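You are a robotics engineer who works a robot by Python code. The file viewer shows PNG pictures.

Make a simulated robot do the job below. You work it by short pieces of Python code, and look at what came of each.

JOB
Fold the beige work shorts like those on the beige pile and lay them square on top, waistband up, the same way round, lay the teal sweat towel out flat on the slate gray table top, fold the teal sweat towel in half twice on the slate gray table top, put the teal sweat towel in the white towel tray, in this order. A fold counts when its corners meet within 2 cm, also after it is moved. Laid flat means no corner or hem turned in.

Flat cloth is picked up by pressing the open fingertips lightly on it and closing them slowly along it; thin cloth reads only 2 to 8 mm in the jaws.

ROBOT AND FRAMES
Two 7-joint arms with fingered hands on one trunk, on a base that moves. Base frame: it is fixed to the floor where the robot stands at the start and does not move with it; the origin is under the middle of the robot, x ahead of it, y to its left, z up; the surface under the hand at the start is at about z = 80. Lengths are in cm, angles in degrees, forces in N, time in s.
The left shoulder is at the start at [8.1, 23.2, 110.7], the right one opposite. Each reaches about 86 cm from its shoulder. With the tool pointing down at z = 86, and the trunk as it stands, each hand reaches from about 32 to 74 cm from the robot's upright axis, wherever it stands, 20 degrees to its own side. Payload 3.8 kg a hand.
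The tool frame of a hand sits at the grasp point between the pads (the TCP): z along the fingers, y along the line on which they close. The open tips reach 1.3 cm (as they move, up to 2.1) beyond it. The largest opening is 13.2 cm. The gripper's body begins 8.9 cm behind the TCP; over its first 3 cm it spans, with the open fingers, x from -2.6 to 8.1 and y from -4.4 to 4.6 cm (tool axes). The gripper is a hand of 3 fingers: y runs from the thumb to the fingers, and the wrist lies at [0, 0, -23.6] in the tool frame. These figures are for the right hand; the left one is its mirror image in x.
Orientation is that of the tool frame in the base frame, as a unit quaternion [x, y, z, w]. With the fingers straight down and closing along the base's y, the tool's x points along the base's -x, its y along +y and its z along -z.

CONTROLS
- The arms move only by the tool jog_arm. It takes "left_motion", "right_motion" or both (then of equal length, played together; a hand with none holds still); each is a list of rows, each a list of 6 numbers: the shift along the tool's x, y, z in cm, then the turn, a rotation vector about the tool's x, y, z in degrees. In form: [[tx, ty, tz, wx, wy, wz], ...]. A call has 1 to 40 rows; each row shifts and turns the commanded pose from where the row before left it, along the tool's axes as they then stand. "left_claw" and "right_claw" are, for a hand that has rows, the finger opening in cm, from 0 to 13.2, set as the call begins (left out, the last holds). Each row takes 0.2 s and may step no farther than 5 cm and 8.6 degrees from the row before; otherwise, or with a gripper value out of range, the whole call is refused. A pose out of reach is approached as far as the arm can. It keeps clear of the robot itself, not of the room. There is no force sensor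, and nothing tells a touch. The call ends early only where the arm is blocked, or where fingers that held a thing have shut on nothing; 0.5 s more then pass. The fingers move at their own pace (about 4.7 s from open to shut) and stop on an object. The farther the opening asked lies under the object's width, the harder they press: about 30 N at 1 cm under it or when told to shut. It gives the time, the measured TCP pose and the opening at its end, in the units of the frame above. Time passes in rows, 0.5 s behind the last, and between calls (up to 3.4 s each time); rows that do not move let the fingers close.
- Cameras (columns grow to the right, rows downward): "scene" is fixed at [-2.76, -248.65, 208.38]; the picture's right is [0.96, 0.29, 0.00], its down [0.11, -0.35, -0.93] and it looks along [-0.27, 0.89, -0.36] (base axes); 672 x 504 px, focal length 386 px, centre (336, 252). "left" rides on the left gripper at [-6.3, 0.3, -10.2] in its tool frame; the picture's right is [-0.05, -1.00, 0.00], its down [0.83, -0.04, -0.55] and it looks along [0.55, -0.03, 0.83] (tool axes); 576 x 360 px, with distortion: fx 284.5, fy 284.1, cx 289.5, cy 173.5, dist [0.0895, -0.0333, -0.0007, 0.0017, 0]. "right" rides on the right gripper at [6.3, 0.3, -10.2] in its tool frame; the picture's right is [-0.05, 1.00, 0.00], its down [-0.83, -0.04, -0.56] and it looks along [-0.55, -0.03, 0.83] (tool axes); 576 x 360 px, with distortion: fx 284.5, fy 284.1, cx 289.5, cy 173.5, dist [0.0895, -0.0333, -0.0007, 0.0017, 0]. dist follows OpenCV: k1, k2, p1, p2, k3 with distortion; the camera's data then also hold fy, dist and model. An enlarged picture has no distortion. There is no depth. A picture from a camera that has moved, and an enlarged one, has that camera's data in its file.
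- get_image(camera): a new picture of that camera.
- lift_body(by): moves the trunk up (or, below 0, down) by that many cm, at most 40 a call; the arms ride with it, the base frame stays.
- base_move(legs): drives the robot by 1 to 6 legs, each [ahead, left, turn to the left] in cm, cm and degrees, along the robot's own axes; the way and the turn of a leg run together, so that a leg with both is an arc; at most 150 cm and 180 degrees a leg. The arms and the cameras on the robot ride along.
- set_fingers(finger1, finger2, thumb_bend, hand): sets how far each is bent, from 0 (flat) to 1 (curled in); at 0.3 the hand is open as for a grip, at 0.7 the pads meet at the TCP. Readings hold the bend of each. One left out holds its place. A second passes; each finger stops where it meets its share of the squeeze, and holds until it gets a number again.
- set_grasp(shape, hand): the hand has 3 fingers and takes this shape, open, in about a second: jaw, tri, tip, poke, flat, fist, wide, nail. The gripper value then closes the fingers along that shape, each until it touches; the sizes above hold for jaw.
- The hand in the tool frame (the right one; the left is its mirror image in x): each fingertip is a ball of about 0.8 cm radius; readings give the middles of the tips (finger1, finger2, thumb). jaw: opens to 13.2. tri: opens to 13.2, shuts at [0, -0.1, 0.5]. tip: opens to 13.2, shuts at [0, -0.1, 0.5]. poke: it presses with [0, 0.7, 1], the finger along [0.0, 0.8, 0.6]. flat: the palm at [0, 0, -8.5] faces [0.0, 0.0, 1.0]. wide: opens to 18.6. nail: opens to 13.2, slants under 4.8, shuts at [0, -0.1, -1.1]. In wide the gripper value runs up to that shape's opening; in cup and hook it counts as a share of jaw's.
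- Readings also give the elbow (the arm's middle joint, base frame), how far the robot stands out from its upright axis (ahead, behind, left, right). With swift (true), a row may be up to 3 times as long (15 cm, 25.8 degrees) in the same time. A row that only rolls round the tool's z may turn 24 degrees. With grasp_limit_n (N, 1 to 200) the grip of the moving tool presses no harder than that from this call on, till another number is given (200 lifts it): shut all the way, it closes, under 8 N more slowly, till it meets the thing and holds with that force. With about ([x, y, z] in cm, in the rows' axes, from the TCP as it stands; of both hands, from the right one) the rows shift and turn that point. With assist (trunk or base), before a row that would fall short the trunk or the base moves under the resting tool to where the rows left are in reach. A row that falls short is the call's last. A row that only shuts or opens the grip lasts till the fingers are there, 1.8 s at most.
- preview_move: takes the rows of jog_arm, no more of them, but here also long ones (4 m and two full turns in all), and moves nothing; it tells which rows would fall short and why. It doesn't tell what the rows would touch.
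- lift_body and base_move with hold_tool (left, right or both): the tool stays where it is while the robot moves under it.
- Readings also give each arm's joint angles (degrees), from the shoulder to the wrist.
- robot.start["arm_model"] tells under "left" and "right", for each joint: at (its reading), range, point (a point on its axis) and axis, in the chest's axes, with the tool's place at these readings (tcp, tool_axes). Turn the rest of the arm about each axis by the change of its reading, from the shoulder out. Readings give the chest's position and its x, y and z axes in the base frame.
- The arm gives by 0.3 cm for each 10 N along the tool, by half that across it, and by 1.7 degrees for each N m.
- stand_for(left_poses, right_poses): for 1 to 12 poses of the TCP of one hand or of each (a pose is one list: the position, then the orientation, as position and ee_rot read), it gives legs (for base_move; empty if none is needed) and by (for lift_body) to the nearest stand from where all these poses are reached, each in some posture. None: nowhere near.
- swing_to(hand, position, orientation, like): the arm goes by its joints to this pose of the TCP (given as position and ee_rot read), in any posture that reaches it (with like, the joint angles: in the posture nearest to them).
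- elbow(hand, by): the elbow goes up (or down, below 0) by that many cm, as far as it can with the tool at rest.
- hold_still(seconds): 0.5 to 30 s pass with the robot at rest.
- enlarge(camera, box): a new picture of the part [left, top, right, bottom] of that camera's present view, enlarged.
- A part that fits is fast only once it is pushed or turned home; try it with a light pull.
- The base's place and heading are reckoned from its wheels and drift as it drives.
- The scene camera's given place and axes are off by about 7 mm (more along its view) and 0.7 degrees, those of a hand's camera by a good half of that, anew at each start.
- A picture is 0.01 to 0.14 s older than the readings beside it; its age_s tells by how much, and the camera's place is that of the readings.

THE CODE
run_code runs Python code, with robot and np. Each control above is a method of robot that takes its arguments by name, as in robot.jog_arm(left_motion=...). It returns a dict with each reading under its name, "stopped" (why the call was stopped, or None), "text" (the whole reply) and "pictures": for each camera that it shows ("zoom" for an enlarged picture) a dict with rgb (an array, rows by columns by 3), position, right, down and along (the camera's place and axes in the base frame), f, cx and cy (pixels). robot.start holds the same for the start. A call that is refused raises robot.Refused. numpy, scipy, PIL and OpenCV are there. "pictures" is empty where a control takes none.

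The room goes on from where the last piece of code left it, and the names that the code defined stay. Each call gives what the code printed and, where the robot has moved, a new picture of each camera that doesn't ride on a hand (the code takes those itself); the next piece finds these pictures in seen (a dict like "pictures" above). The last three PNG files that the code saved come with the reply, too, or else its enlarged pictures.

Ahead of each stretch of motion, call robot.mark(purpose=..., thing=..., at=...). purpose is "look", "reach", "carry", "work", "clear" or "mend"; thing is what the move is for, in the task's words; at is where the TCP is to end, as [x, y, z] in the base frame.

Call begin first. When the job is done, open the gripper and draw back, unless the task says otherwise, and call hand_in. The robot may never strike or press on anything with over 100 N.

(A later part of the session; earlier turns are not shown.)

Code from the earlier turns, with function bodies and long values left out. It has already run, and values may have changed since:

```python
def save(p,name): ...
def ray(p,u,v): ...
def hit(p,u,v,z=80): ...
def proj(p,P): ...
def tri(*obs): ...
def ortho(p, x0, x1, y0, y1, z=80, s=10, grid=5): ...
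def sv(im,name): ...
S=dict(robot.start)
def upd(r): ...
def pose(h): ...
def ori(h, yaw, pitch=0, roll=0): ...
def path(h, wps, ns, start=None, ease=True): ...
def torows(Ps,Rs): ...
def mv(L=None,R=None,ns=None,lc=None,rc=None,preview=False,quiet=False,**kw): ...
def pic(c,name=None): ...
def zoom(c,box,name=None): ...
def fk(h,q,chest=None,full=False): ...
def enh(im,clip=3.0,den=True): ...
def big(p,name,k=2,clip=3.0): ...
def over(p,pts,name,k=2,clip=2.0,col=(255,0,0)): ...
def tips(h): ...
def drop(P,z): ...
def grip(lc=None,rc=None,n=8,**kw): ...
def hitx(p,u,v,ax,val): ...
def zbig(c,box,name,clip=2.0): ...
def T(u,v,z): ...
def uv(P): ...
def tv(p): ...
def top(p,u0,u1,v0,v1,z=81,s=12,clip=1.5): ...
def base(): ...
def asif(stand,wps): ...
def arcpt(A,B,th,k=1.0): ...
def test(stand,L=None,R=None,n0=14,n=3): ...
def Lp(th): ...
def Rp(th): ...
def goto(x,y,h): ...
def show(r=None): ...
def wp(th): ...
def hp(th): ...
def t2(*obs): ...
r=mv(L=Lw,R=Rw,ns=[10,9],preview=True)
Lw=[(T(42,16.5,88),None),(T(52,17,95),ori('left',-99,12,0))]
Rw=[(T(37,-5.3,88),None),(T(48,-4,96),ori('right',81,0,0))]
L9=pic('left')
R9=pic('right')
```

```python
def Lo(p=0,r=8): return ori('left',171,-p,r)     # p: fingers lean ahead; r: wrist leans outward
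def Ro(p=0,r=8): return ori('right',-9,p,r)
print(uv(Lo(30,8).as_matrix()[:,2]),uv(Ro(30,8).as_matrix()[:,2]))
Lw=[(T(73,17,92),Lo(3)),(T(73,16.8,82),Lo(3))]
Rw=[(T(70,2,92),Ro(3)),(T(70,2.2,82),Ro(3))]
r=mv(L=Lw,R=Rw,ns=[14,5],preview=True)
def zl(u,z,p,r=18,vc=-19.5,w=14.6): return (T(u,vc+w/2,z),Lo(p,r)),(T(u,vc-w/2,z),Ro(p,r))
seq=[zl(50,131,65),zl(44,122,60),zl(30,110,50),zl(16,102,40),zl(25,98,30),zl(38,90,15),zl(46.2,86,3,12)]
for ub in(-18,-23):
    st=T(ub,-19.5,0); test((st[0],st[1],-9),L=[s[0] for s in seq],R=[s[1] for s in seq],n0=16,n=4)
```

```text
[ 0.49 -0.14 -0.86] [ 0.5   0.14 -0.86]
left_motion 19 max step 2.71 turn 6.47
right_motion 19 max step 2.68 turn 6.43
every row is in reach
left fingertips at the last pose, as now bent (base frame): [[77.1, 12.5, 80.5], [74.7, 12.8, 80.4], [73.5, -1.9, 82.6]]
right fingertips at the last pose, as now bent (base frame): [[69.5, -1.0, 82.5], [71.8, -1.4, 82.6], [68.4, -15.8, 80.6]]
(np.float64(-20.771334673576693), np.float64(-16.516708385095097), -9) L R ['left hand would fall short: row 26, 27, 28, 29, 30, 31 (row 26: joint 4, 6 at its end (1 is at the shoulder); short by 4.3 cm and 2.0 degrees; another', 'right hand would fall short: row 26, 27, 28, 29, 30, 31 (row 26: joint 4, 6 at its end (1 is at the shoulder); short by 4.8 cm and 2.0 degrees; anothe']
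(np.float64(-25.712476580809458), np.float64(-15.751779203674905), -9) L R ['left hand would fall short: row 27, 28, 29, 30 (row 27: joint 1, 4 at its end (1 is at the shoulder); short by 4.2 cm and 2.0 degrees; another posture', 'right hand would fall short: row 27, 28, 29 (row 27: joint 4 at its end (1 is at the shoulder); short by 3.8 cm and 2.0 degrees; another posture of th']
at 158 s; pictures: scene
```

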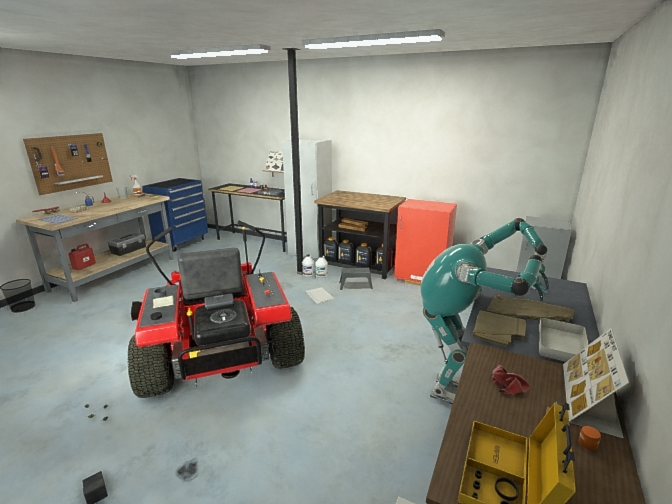

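```python
robot.mark(purpose='reach',thing='waistband of the folded beige work shorts',at=list(T(70,2.2,82)))
Lw=[(T(73,17,91),Lo(3))]
Rw=[(T(70,2.2,92),Ro(3))]
mv(L=Lw,R=Rw,ns=[16],lc=4.5,rc=4.5)
L9=pic('left'); R9=pic('right')
over(L9,drop(tips('left'),81.5),'l.png'); over(R9,drop(tips('right'),81.5),'r.png')
sv(np.hstack([top(R9,60,82,-6,24,z=82,s=20),top(L9,60,82,-6,24,z=82,s=20)]),'o1.png')
```

```text
left uvz [72.95 17.02 90.99] y [ 0.01  0.99 -0.13] z [ 0.05 -0.13 -0.99] w 4.58 j [123.8, 39.8, -96.7, 48.4, -63.2, 78.5, -58.4]
right uvz [69.94  2.22 92.06] y [-0.    0.99  0.14] z [ 0.05  0.14 -0.99] w 4.51 j [114.1, 35.0, -66.4, 56.0, 90.8, -90.5, -44.2]
t 161.3 stopped None base [6.53, 5.49, -9.2]
at 161 s; pictures: scene, l.png, r.png, o1.png
```

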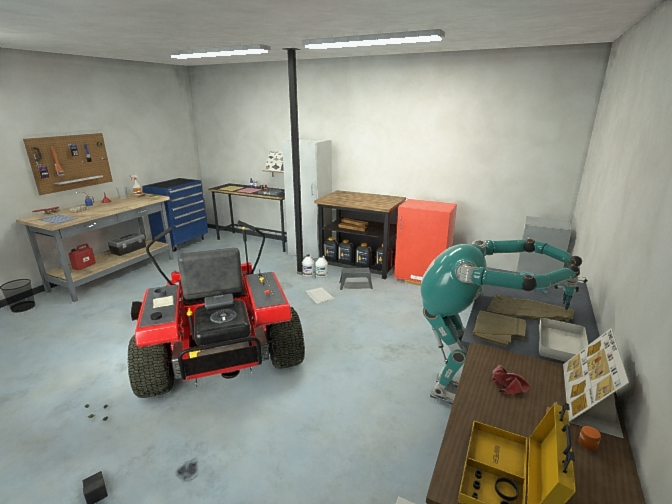

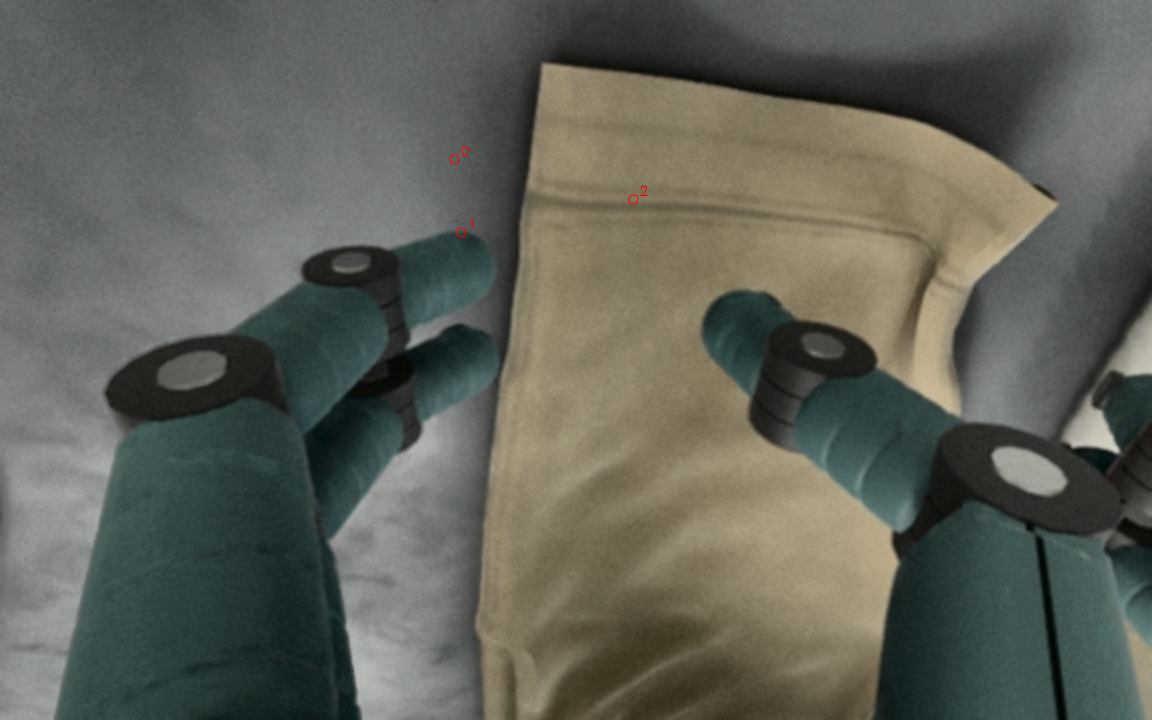

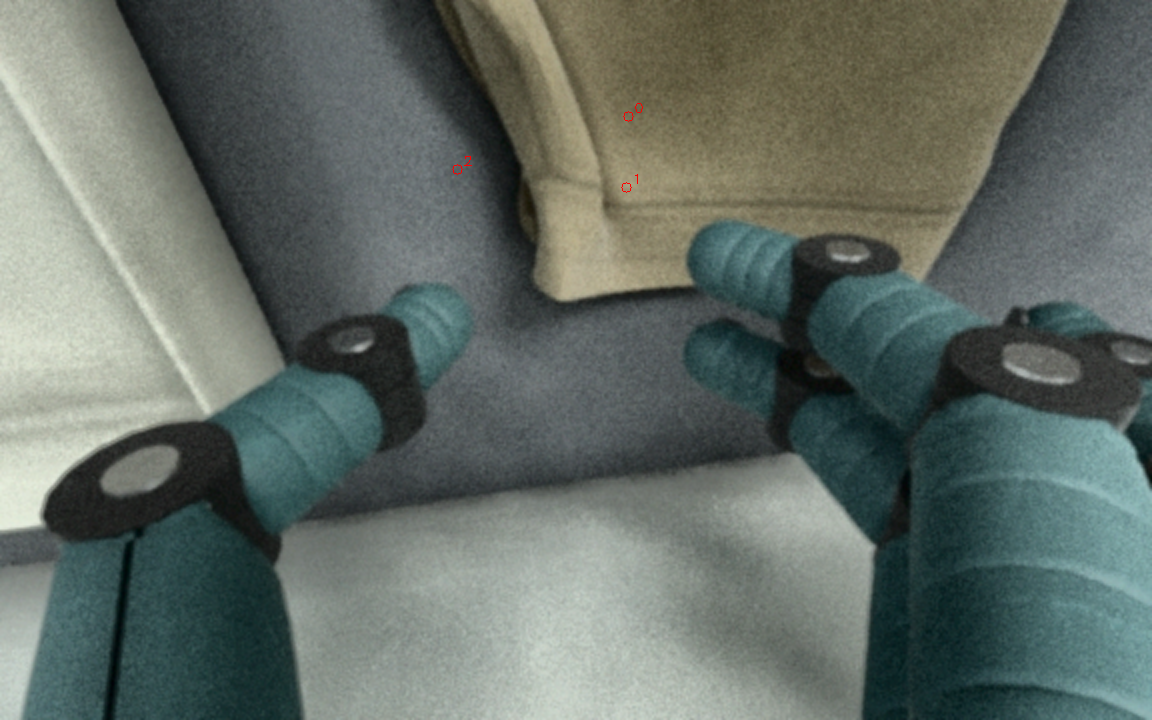

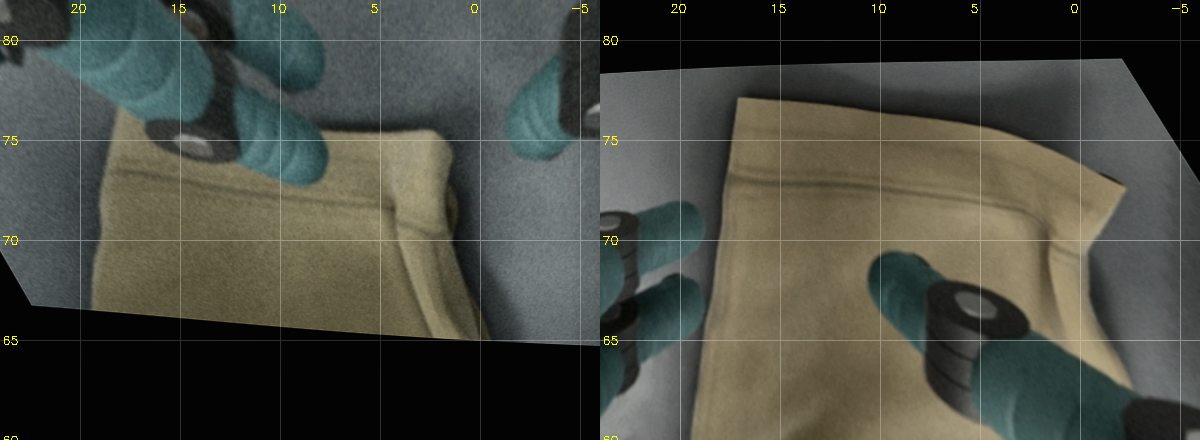

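```python
for rl,rr in[(8,8),(12,10),(16,12),(22,12)]:
    Lw=[(T(73,16.3,86),Lo(3,rl)),(T(73,15.9,82),Lo(3,rl))]
    Rw=[(T(70,3,86),Ro(3,rr)),(T(70,3.3,82),Ro(3,rr))]
    print(rl,rr); r=mv(L=Lw,R=Rw,ns=[4,4],preview=True)
print(t2((R9,540,283,2),(L9,1057,203,2)), t2((R9,603,181,2),(L9,935,270,2)),t2((R9,955,212,2),(L9,528,200,2)))
```

```text
8 8
left_motion 8 max step 1.51 turn 0.11
right_motion 8 max step 1.83 turn 0.05
every row is in reach
left fingertips at the last pose, as now bent (base frame): [[76.3, 7.2, 81.1], [73.9, 7.6, 81.0], [74.1, 1.4, 82.1]]
right fingertips at the last pose, as now bent (base frame): [[69.0, -4.3, 81.8], [71.4, -4.6, 82.0], [69.3, -10.4, 81.1]]
12 10
left_motion 8 max step 1.51 turn 1.07
right_motion 8 max step 1.83 turn 0.54
every row is in reach
left fingertips at the last pose, as now bent (base frame): [[76.3, 7.1, 81.0], [73.9, 7.5, 80.8], [74.1, 1.4, 82.3]]
right fingertips at the last pose, as now bent (base frame): [[69.0, -4.3, 81.9], [71.4, -4.6, 82.1], [69.3, -10.4, 81.0]]
16 12
left_motion 8 max step 1.51 turn 2.07
right_motion 8 max step 1.83 turn 1.04
every row is in reach
left fingertips at the last pose, as now bent (base frame): [[76.3, 7.0, 80.8], [73.9, 7.4, 80.6], [74.1, 1.4, 82.5]]
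right fingertips at the last pose, as now bent (base frame): [[69.0, -4.3, 82.0], [71.4, -4.6, 82.2], [69.3, -10.4, 80.9]]
22 12
left_motion 8 max step 1.51 turn 3.57
right_motion 8 max step 1.83 turn 1.04
every row is in reach
left fingertips at the last pose, as now bent (base frame): [[76.3, 6.9, 80.5], [73.9, 7.3, 80.3], [74.1, 1.5, 82.8]]
right fingertips at the last pose, as now bent (base frame): [[69.0, -4.3, 82.0], [71.4, -4.6, 82.2], [69.3, -10.4, 80.9]]
(array([73.31,  1.33, 84.91]), [0.44, 0.44]) (array([70.49,  3.65, 83.87]), [0.61, 0.61]) (array([73.21, 17.66, 82.81]), [0.08, 0.08])
at 161 s; pictures: scene
```

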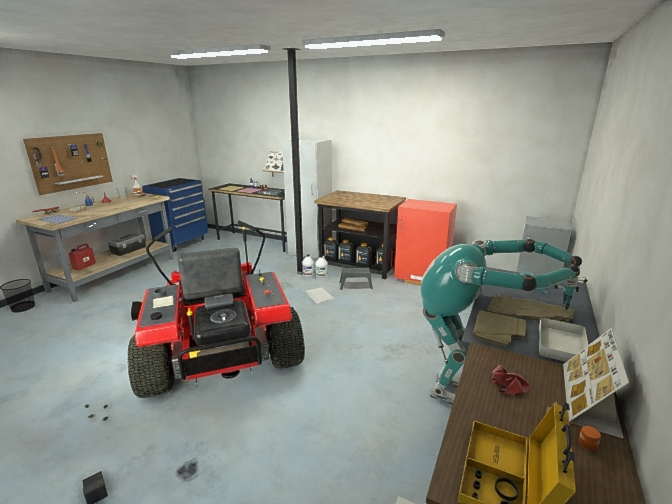

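```python
Lw=[(T(73,16.5,86),Lo(1,10)),(T(73,16.0,81.75),Lo(1,10))]
Rw=[(T(70.2,2.6,86),Ro(1,10)),(T(70.2,3.0,81.45),Ro(1,10))]
mv(L=Lw,R=Rw,ns=[4,5])
L9=pic('left'); R9=pic('right')
over(L9,tips('left'),'l.png'); over(R9,tips('right'),'r.png'); zz=zbig('scene',[530,280,590,330],'z.png')
```

```text
left uvz [73.08 16.08 82.17] y [ 0.01  0.99 -0.17] z [ 0.02 -0.17 -0.99] w 4.61 j [115.1, 35.2, -96.1, 43.6, -63.8, 72.3, -61.2]
right uvz [70.24  2.93 81.97] y [0.   0.99 0.17] z [ 0.03  0.17 -0.99] w 4.54 j [105.9, 30.9, -68.7, 51.3, 89.2, -81.6, -47.8]
t 163.6 stopped None base [6.53, 5.49, -9.2]
at 164 s; pictures: scene, l.png, r.png, z.png
```

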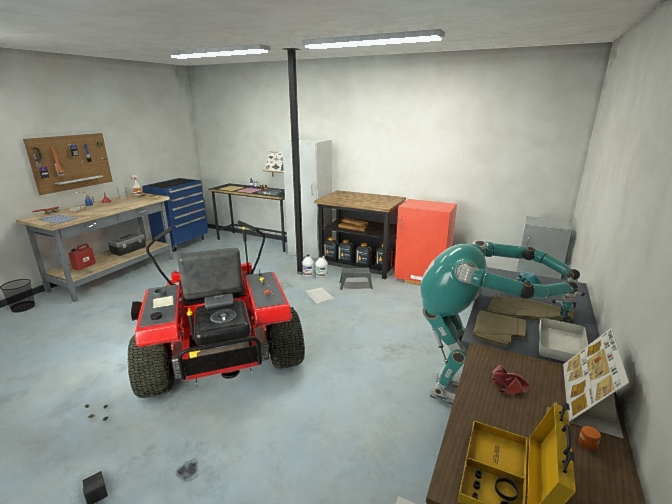

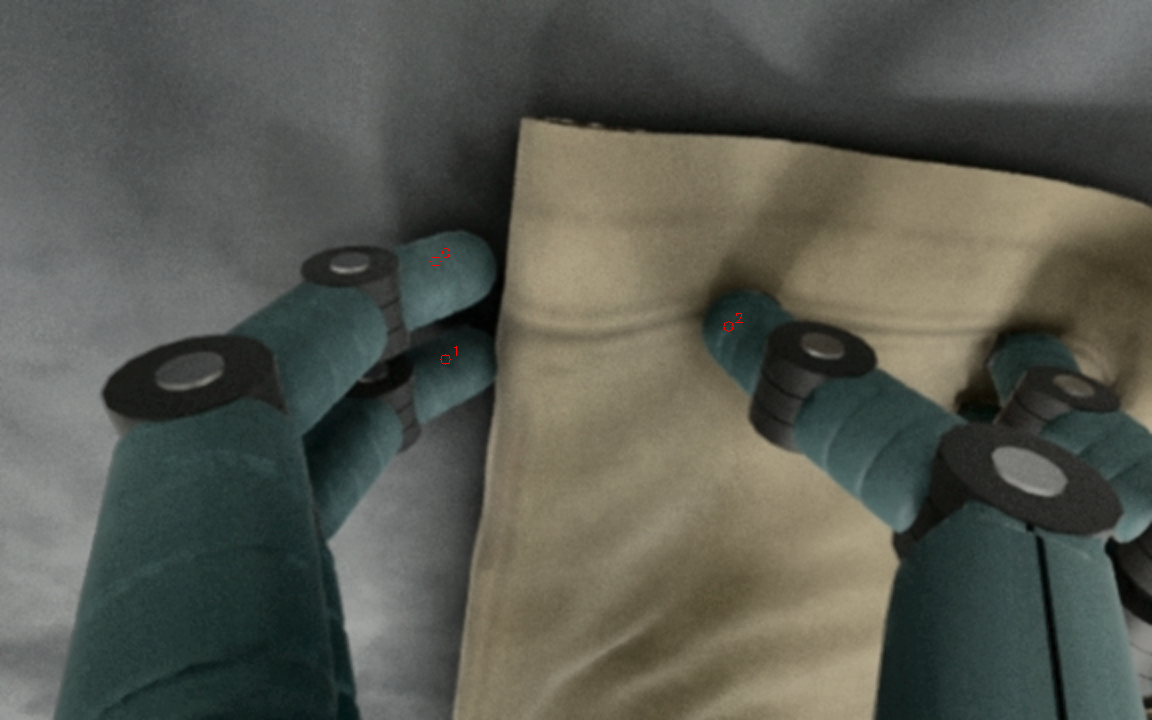

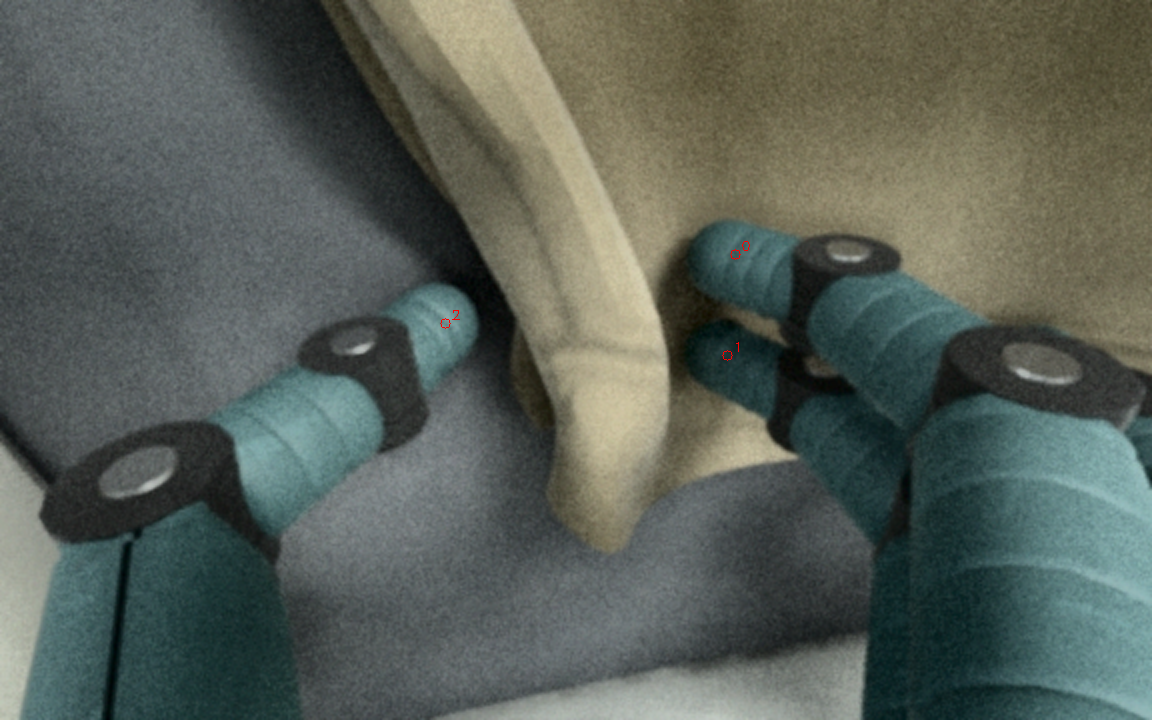

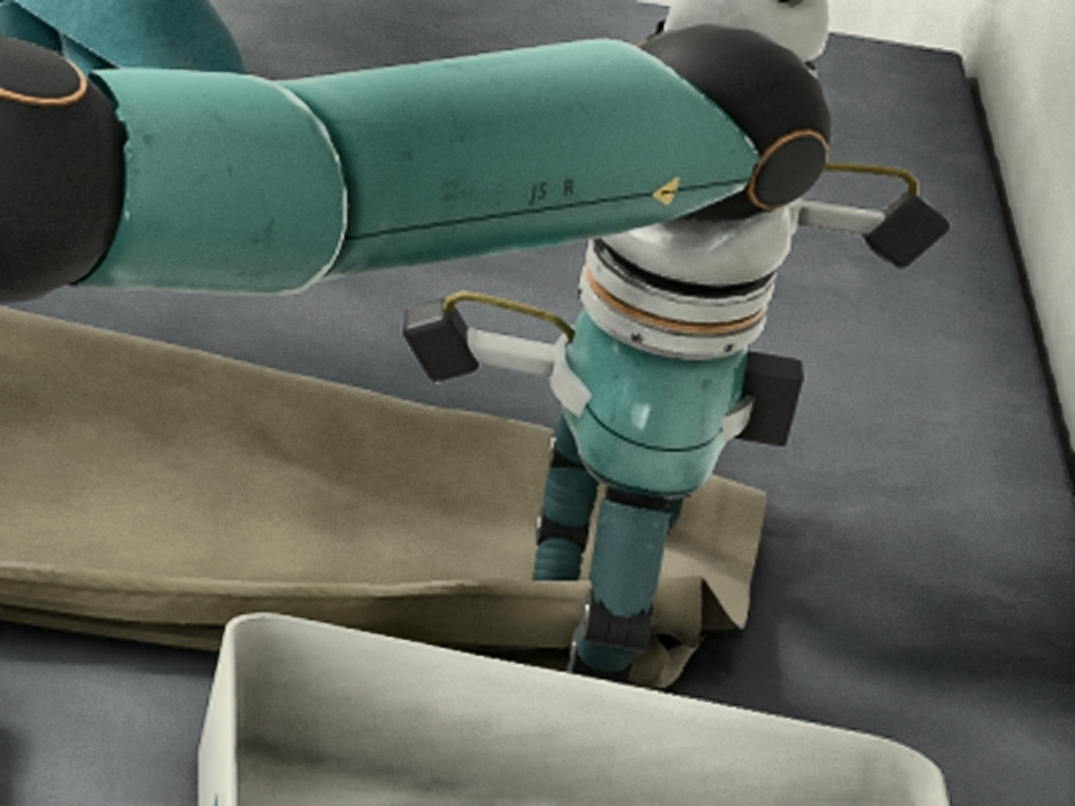

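```python
Lw=[(T(73,15.4,81.8),Lo(1,14))]
Rw=[(T(70.2,4.4,81.55),Ro(1,14))]
r=mv(L=Lw,R=Rw,ns=[9],preview=True)
if 'every row is in reach' in r['text']:
    mv(L=Lw,R=Rw,ns=[9],lc=0,rc=0)
    robot.mark(purpose='carry',thing='beige work shorts',at=list(T(66,4,92)))
    mv(L=[(T(70,15.8,91),Lo(15,17))],R=[(T(68,4.2,91),Ro(15,17))],ns=[7])
    L9=pic('left'); R9=pic('right')
    over(L9,[],'l.png'); over(R9,[],'r.png'); zz=zbig('scene',[520,270,595,330],'z.png')
```

```text
left_motion 9 max step 0.11 turn 0.48
right_motion 9 max step 0.22 turn 0.48
every row is in reach
left fingertips at the last pose, as now bent (base frame): [[76.1, 6.5, 80.2], [73.7, 6.9, 80.3], [74.0, 0.8, 81.8]]
right fingertips at the last pose, as now bent (base frame): [[69.3, -3.1, 81.3], [71.7, -3.4, 81.3], [69.6, -9.1, 80.0]]
left uvz [72.95 15.32 81.81] y [ 0.01  0.97 -0.25] z [ 0.01 -0.25 -0.97] w 0.19 j [113.2, 36.3, -93.5, 43.8, -61.6, 70.8, -63.6]
right uvz [70.25  4.48 81.84] y [-0.    0.97  0.25] z [ 0.02  0.25 -0.97] w 0.67 j [104.4, 30.7, -66.3, 51.3, 90.6, -79.1, -49.1]
t 165.9 stopped None base [6.53, 5.49, -9.2]
left uvz [69.97 15.46 90.7 ] y [ 0.08  0.96 -0.29] z [ 0.24 -0.3  -0.92] w 0.0 j [124.6, 56.0, -97.9, 81.3, -70.7, 55.3, -44.5]
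right uvz [67.95  4.47 90.25] y [-0.08  0.95  0.29] z [ 0.24  0.3  -0.92] w 0.48 j [106.5, 45.3, -65.0, 82.0, 84.4, -74.2, -32.7]
t 167.7 stopped None base [6.52, 5.49, -9.2]
at 168 s; pictures: scene, l.png, r.png, z.png
```

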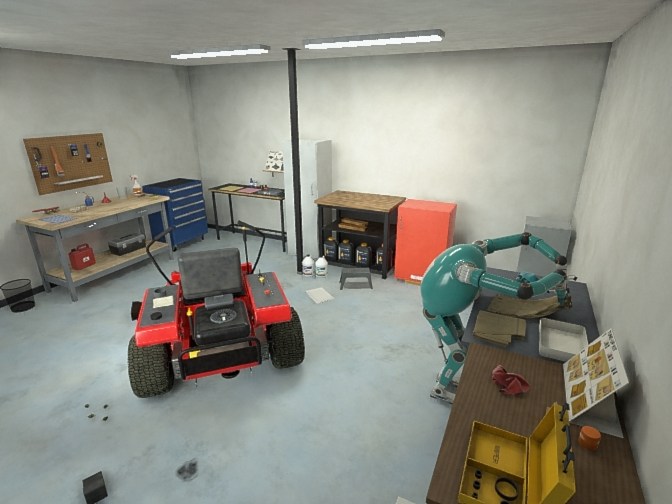

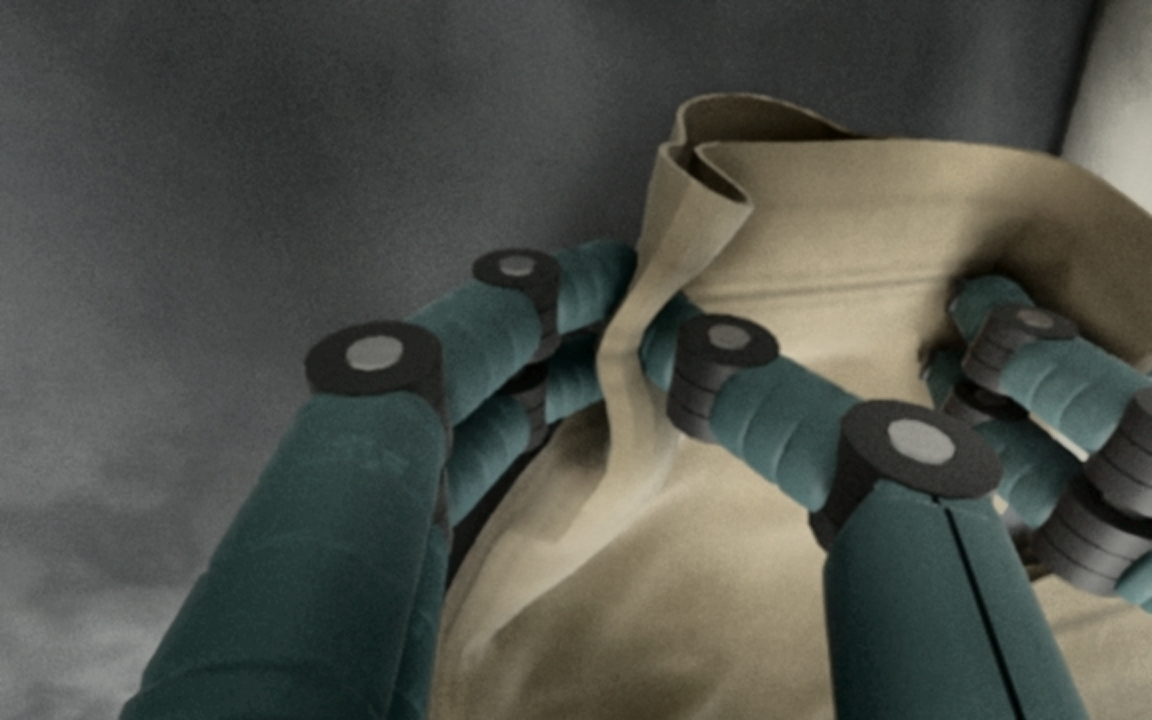

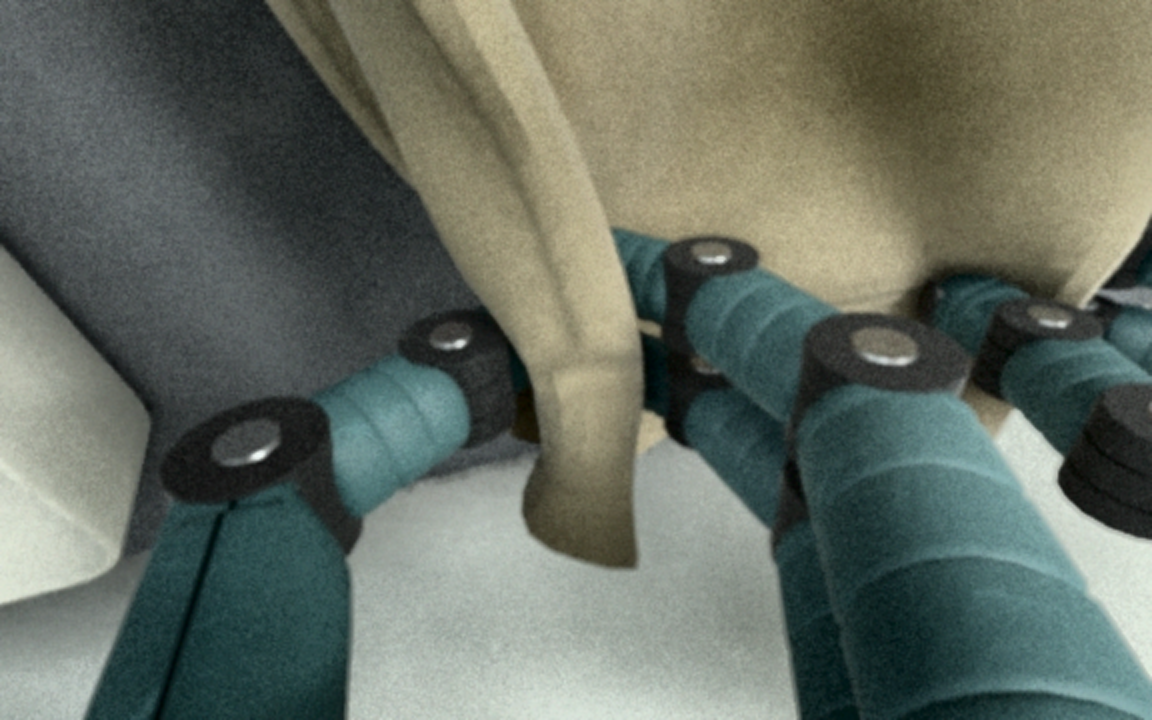

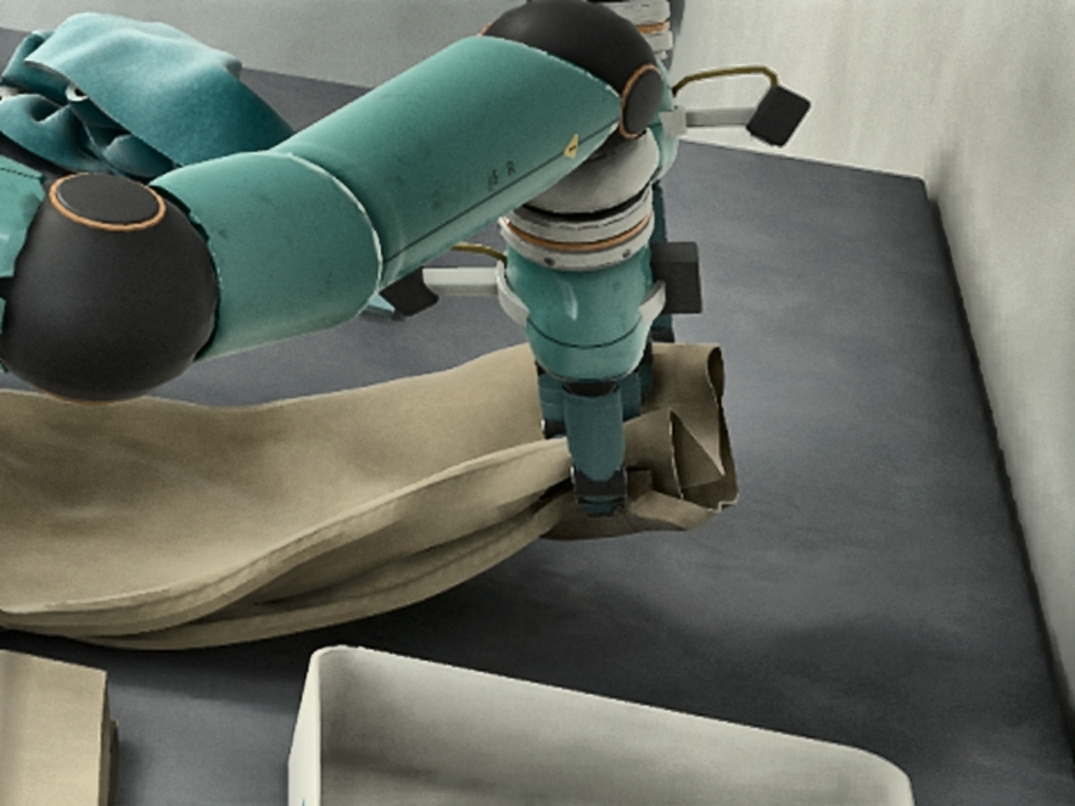

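```python
z1=zbig('scene',[548,294,578,316],'z1.png',3); z2=zbig('right',[200,110,380,290],'z2.png',3)
print(S['right_fingertips'],S['left_fingertips'])
```

```text
[[1.13, 0.57, 0.56], [-1.18, 0.73, 0.52], [-0.03, -1.12, 0.22]] [[-1.16, -0.11, 0.39], [1.22, 0.11, 0.49], [-0.04, -1.37, 0.35]]
at 168 s; pictures: z1.png, z2.png
```

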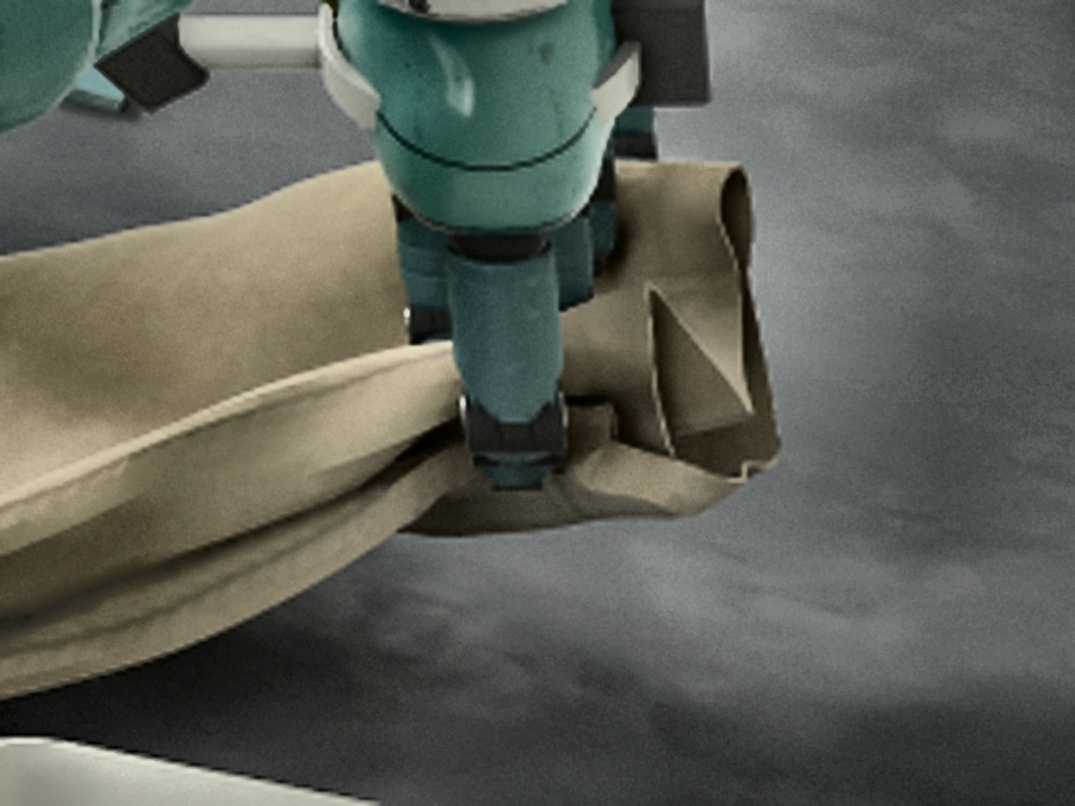

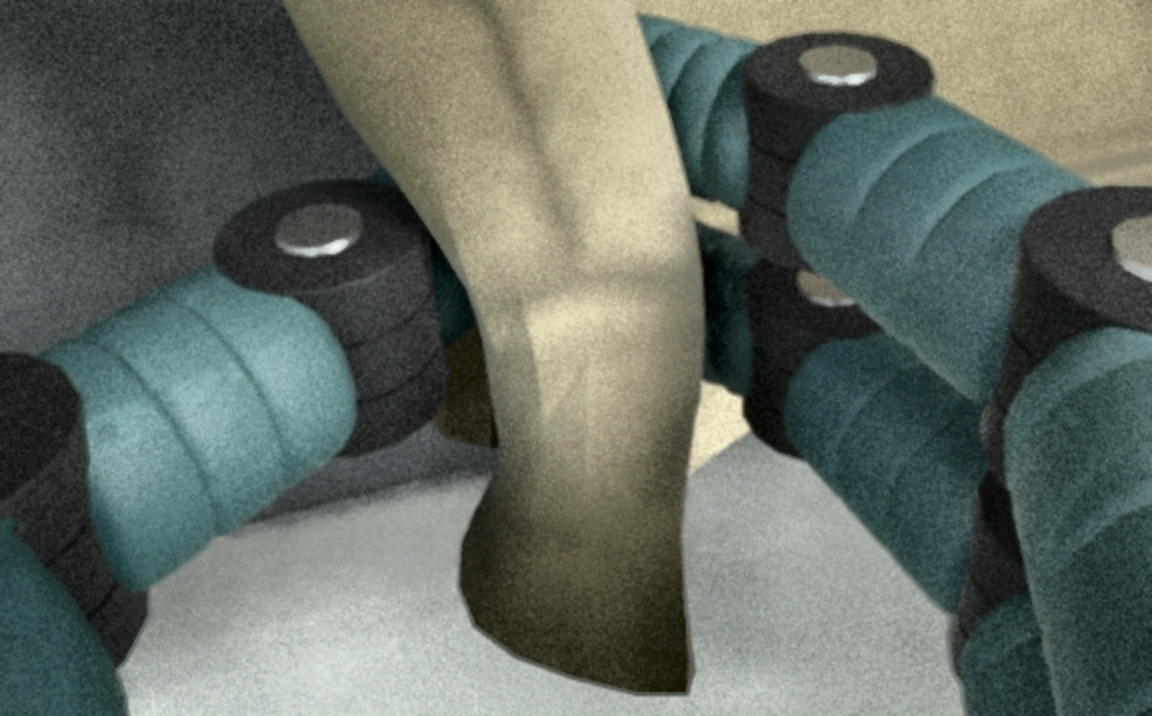

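```python
def zl(u,z,p,r=17,vc=10,w=11.2,du=0): return (T(u+du/2,vc+w/2,z),Lo(p,r)),(T(u-du/2,vc-w/2,z),Ro(p,r))
seq=[zl(63,105,40,du=1),zl(55,121,58),zl(54,132,68)]
Lw=[s[0] for s in seq]; Rw=[s[1] for s in seq]
r=mv(L=Lw,R=Rw,ns=[8,9,8],preview=True)
if 'every row is in reach' in r['text']:
    robot.mark(purpose='carry',thing='beige work shorts',at=list(Rw[-1][0]))
    mv(L=Lw,R=Rw,ns=[8,9,8])
    L9=pic('left')
    over(L9,[],'l.png'); zz=zbig('scene',[475,205,595,325],'z.png')
```

```text
left_motion 25 max step 2.35 turn 3.14
right_motion 25 max step 2.35 turn 3.17
every row is in reach
left fingertips at the last pose, as now bent (base frame): [[56.5, 6.8, 132.9], [55.7, 7.1, 130.6], [55.6, 5.8, 131.9]]
right fingertips at the last pose, as now bent (base frame): [[54.2, -3.1, 130.7], [55.0, -3.0, 133.0], [54.5, -4.8, 131.8]]
left uvz [ 54.06  15.5  131.84] y [ 0.28  0.95 -0.11] z [ 0.89 -0.3  -0.36] w 0.0 j [150.5, 77.1, -64.2, 120.1, -100.9, 79.5, -17.5]
right uvz [ 54.17   4.64 131.8 ] y [-0.26  0.96  0.11] z [ 0.89  0.28 -0.37] w 0.48 j [142.5, 58.0, -51.6, 114.0, 69.2, -94.0, -13.5]
t 173.3 stopped None base [6.53, 5.49, -9.2]
at 174 s; pictures: scene, l.png, z.png
```

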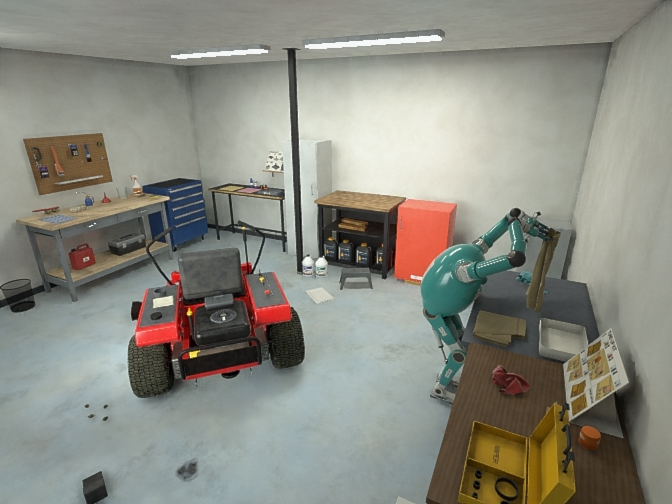

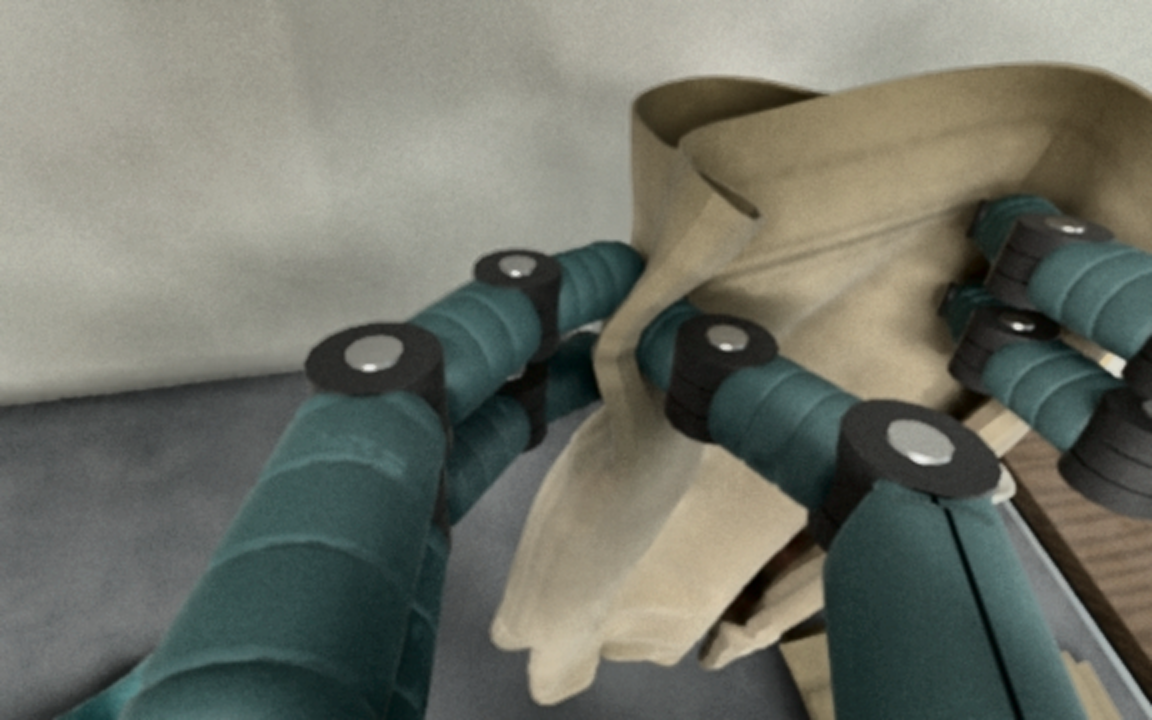

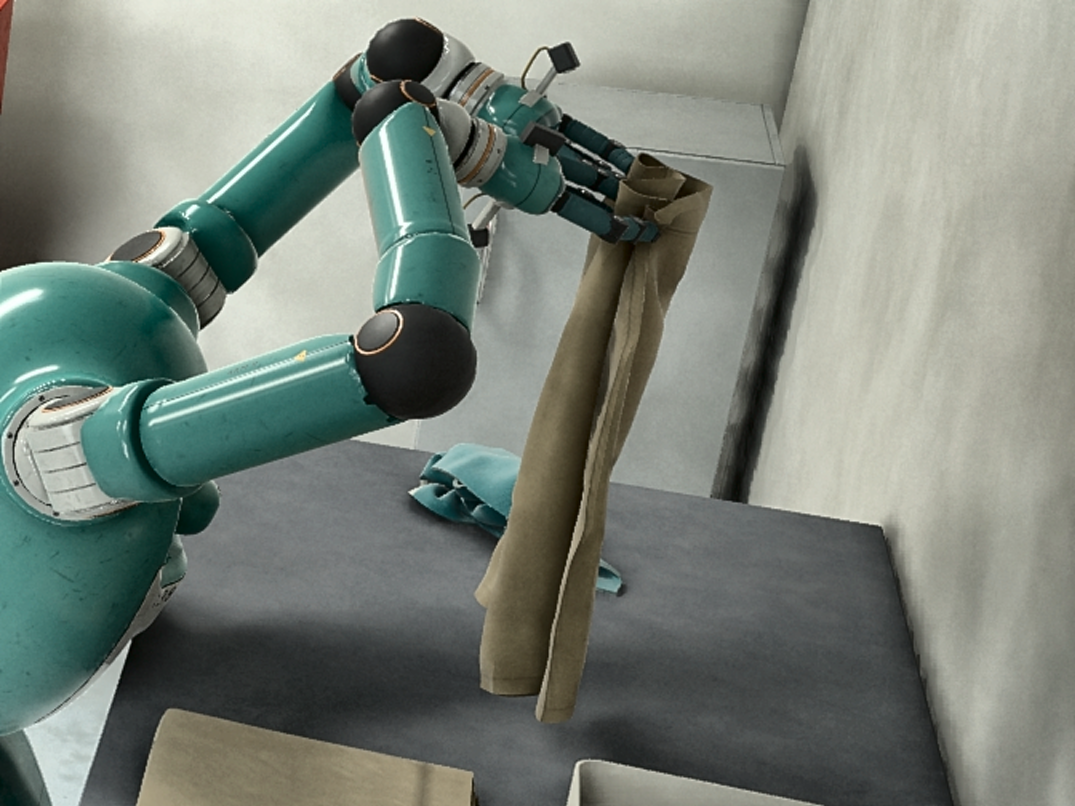

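```python
z1=zbig('left',[230,230,440,360],'z1.png',2); z2=zbig('scene',[510,265,570,315],'z2.png',2)
sv(top(L9,30,70,-15,30,z=88,s=18),'o1.png')
```

```text
at 177 s; pictures: z1.png, z2.png, o1.png
```

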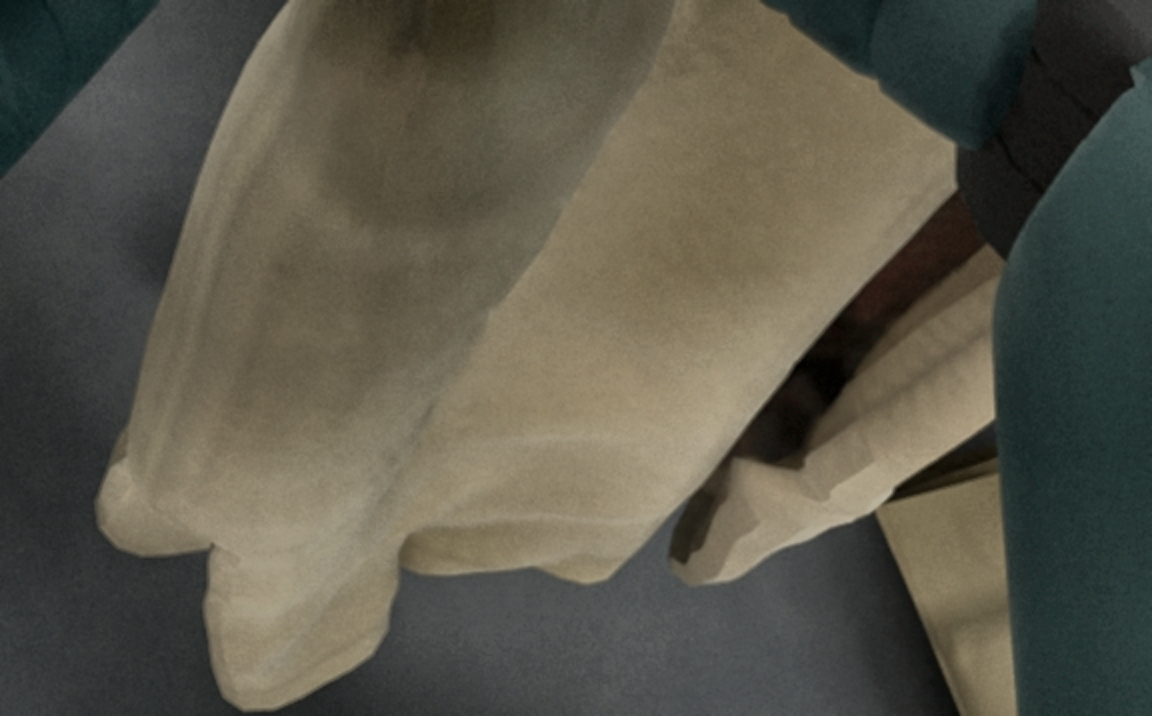

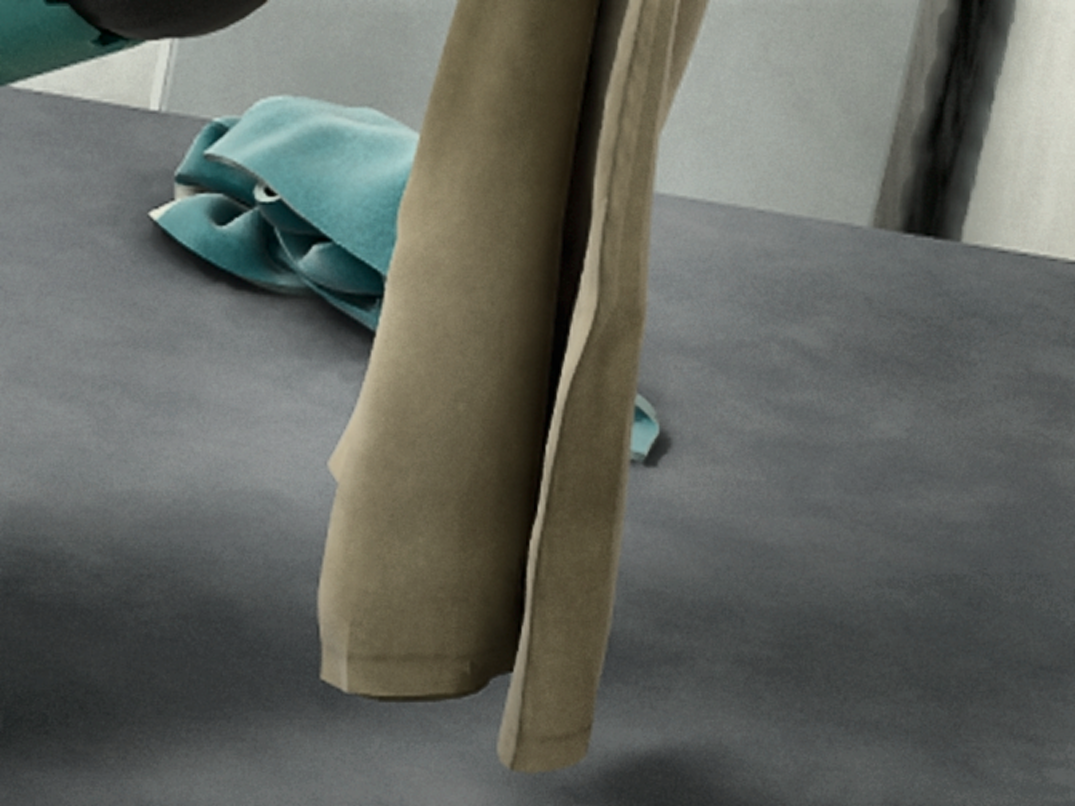

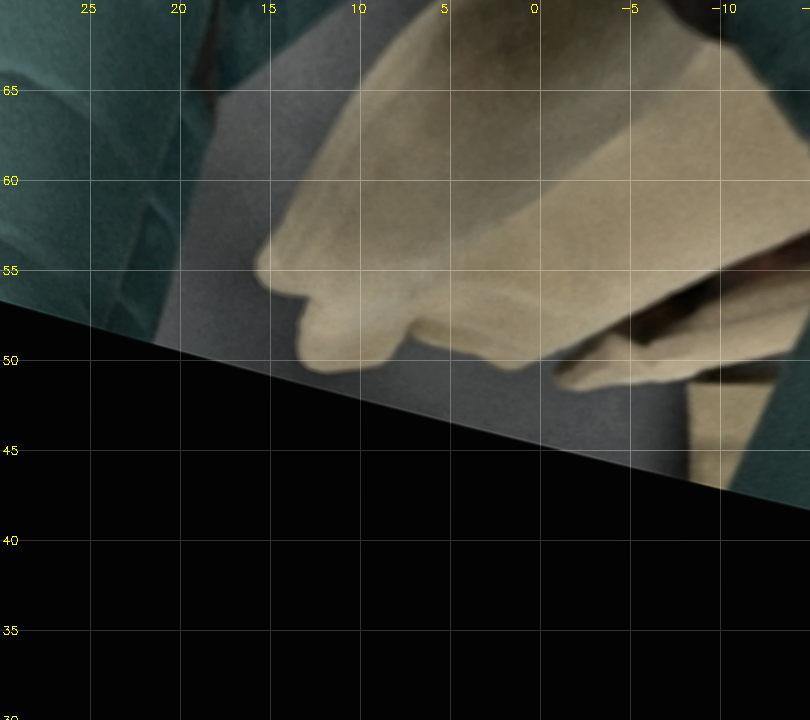

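```python
seq=[zl(53,133,78,62,w=11.6)]
Lw=[s[0] for s in seq]; Rw=[s[1] for s in seq]
r=mv(L=Lw,R=Rw,ns=[10],preview=True)
if 'every row is in reach' in r['text']:
    mv(L=Lw,R=Rw,ns=[10])
    L9=pic('left')
    over(L9,[],'l.png'); zz=zbig('scene',[475,205,595,325],'z.png')
```

```text
left_motion 10 max step 0.21 turn 4.59
right_motion 10 max step 0.23 turn 4.66
every row is in reach
left fingertips at the last pose, as now bent (base frame): [[55.1, 7.1, 134.2], [54.8, 7.3, 131.8], [53.8, 6.8, 133.2]]
right fingertips at the last pose, as now bent (base frame): [[52.6, -3.3, 132.1], [52.9, -3.2, 134.4], [53.9, -4.5, 133.0]]
left uvz [ 53.05  15.88 133.07] y [ 0.86  0.47 -0.19] z [ 0.46 -0.88 -0.1 ] w 0.0 j [118.6, 94.2, -48.0, 113.8, -50.4, 33.4, -84.0]
right uvz [ 52.96   4.1  133.17] y [-0.86  0.47  0.18] z [ 0.46  0.88 -0.1 ] w 0.51 j [109.7, 73.1, -28.7, 114.8, 96.0, -45.3, -57.7]
t 179.2 stopped None base [6.53, 5.49, -9.2]
at 180 s; pictures: scene, l.png, z.png
```

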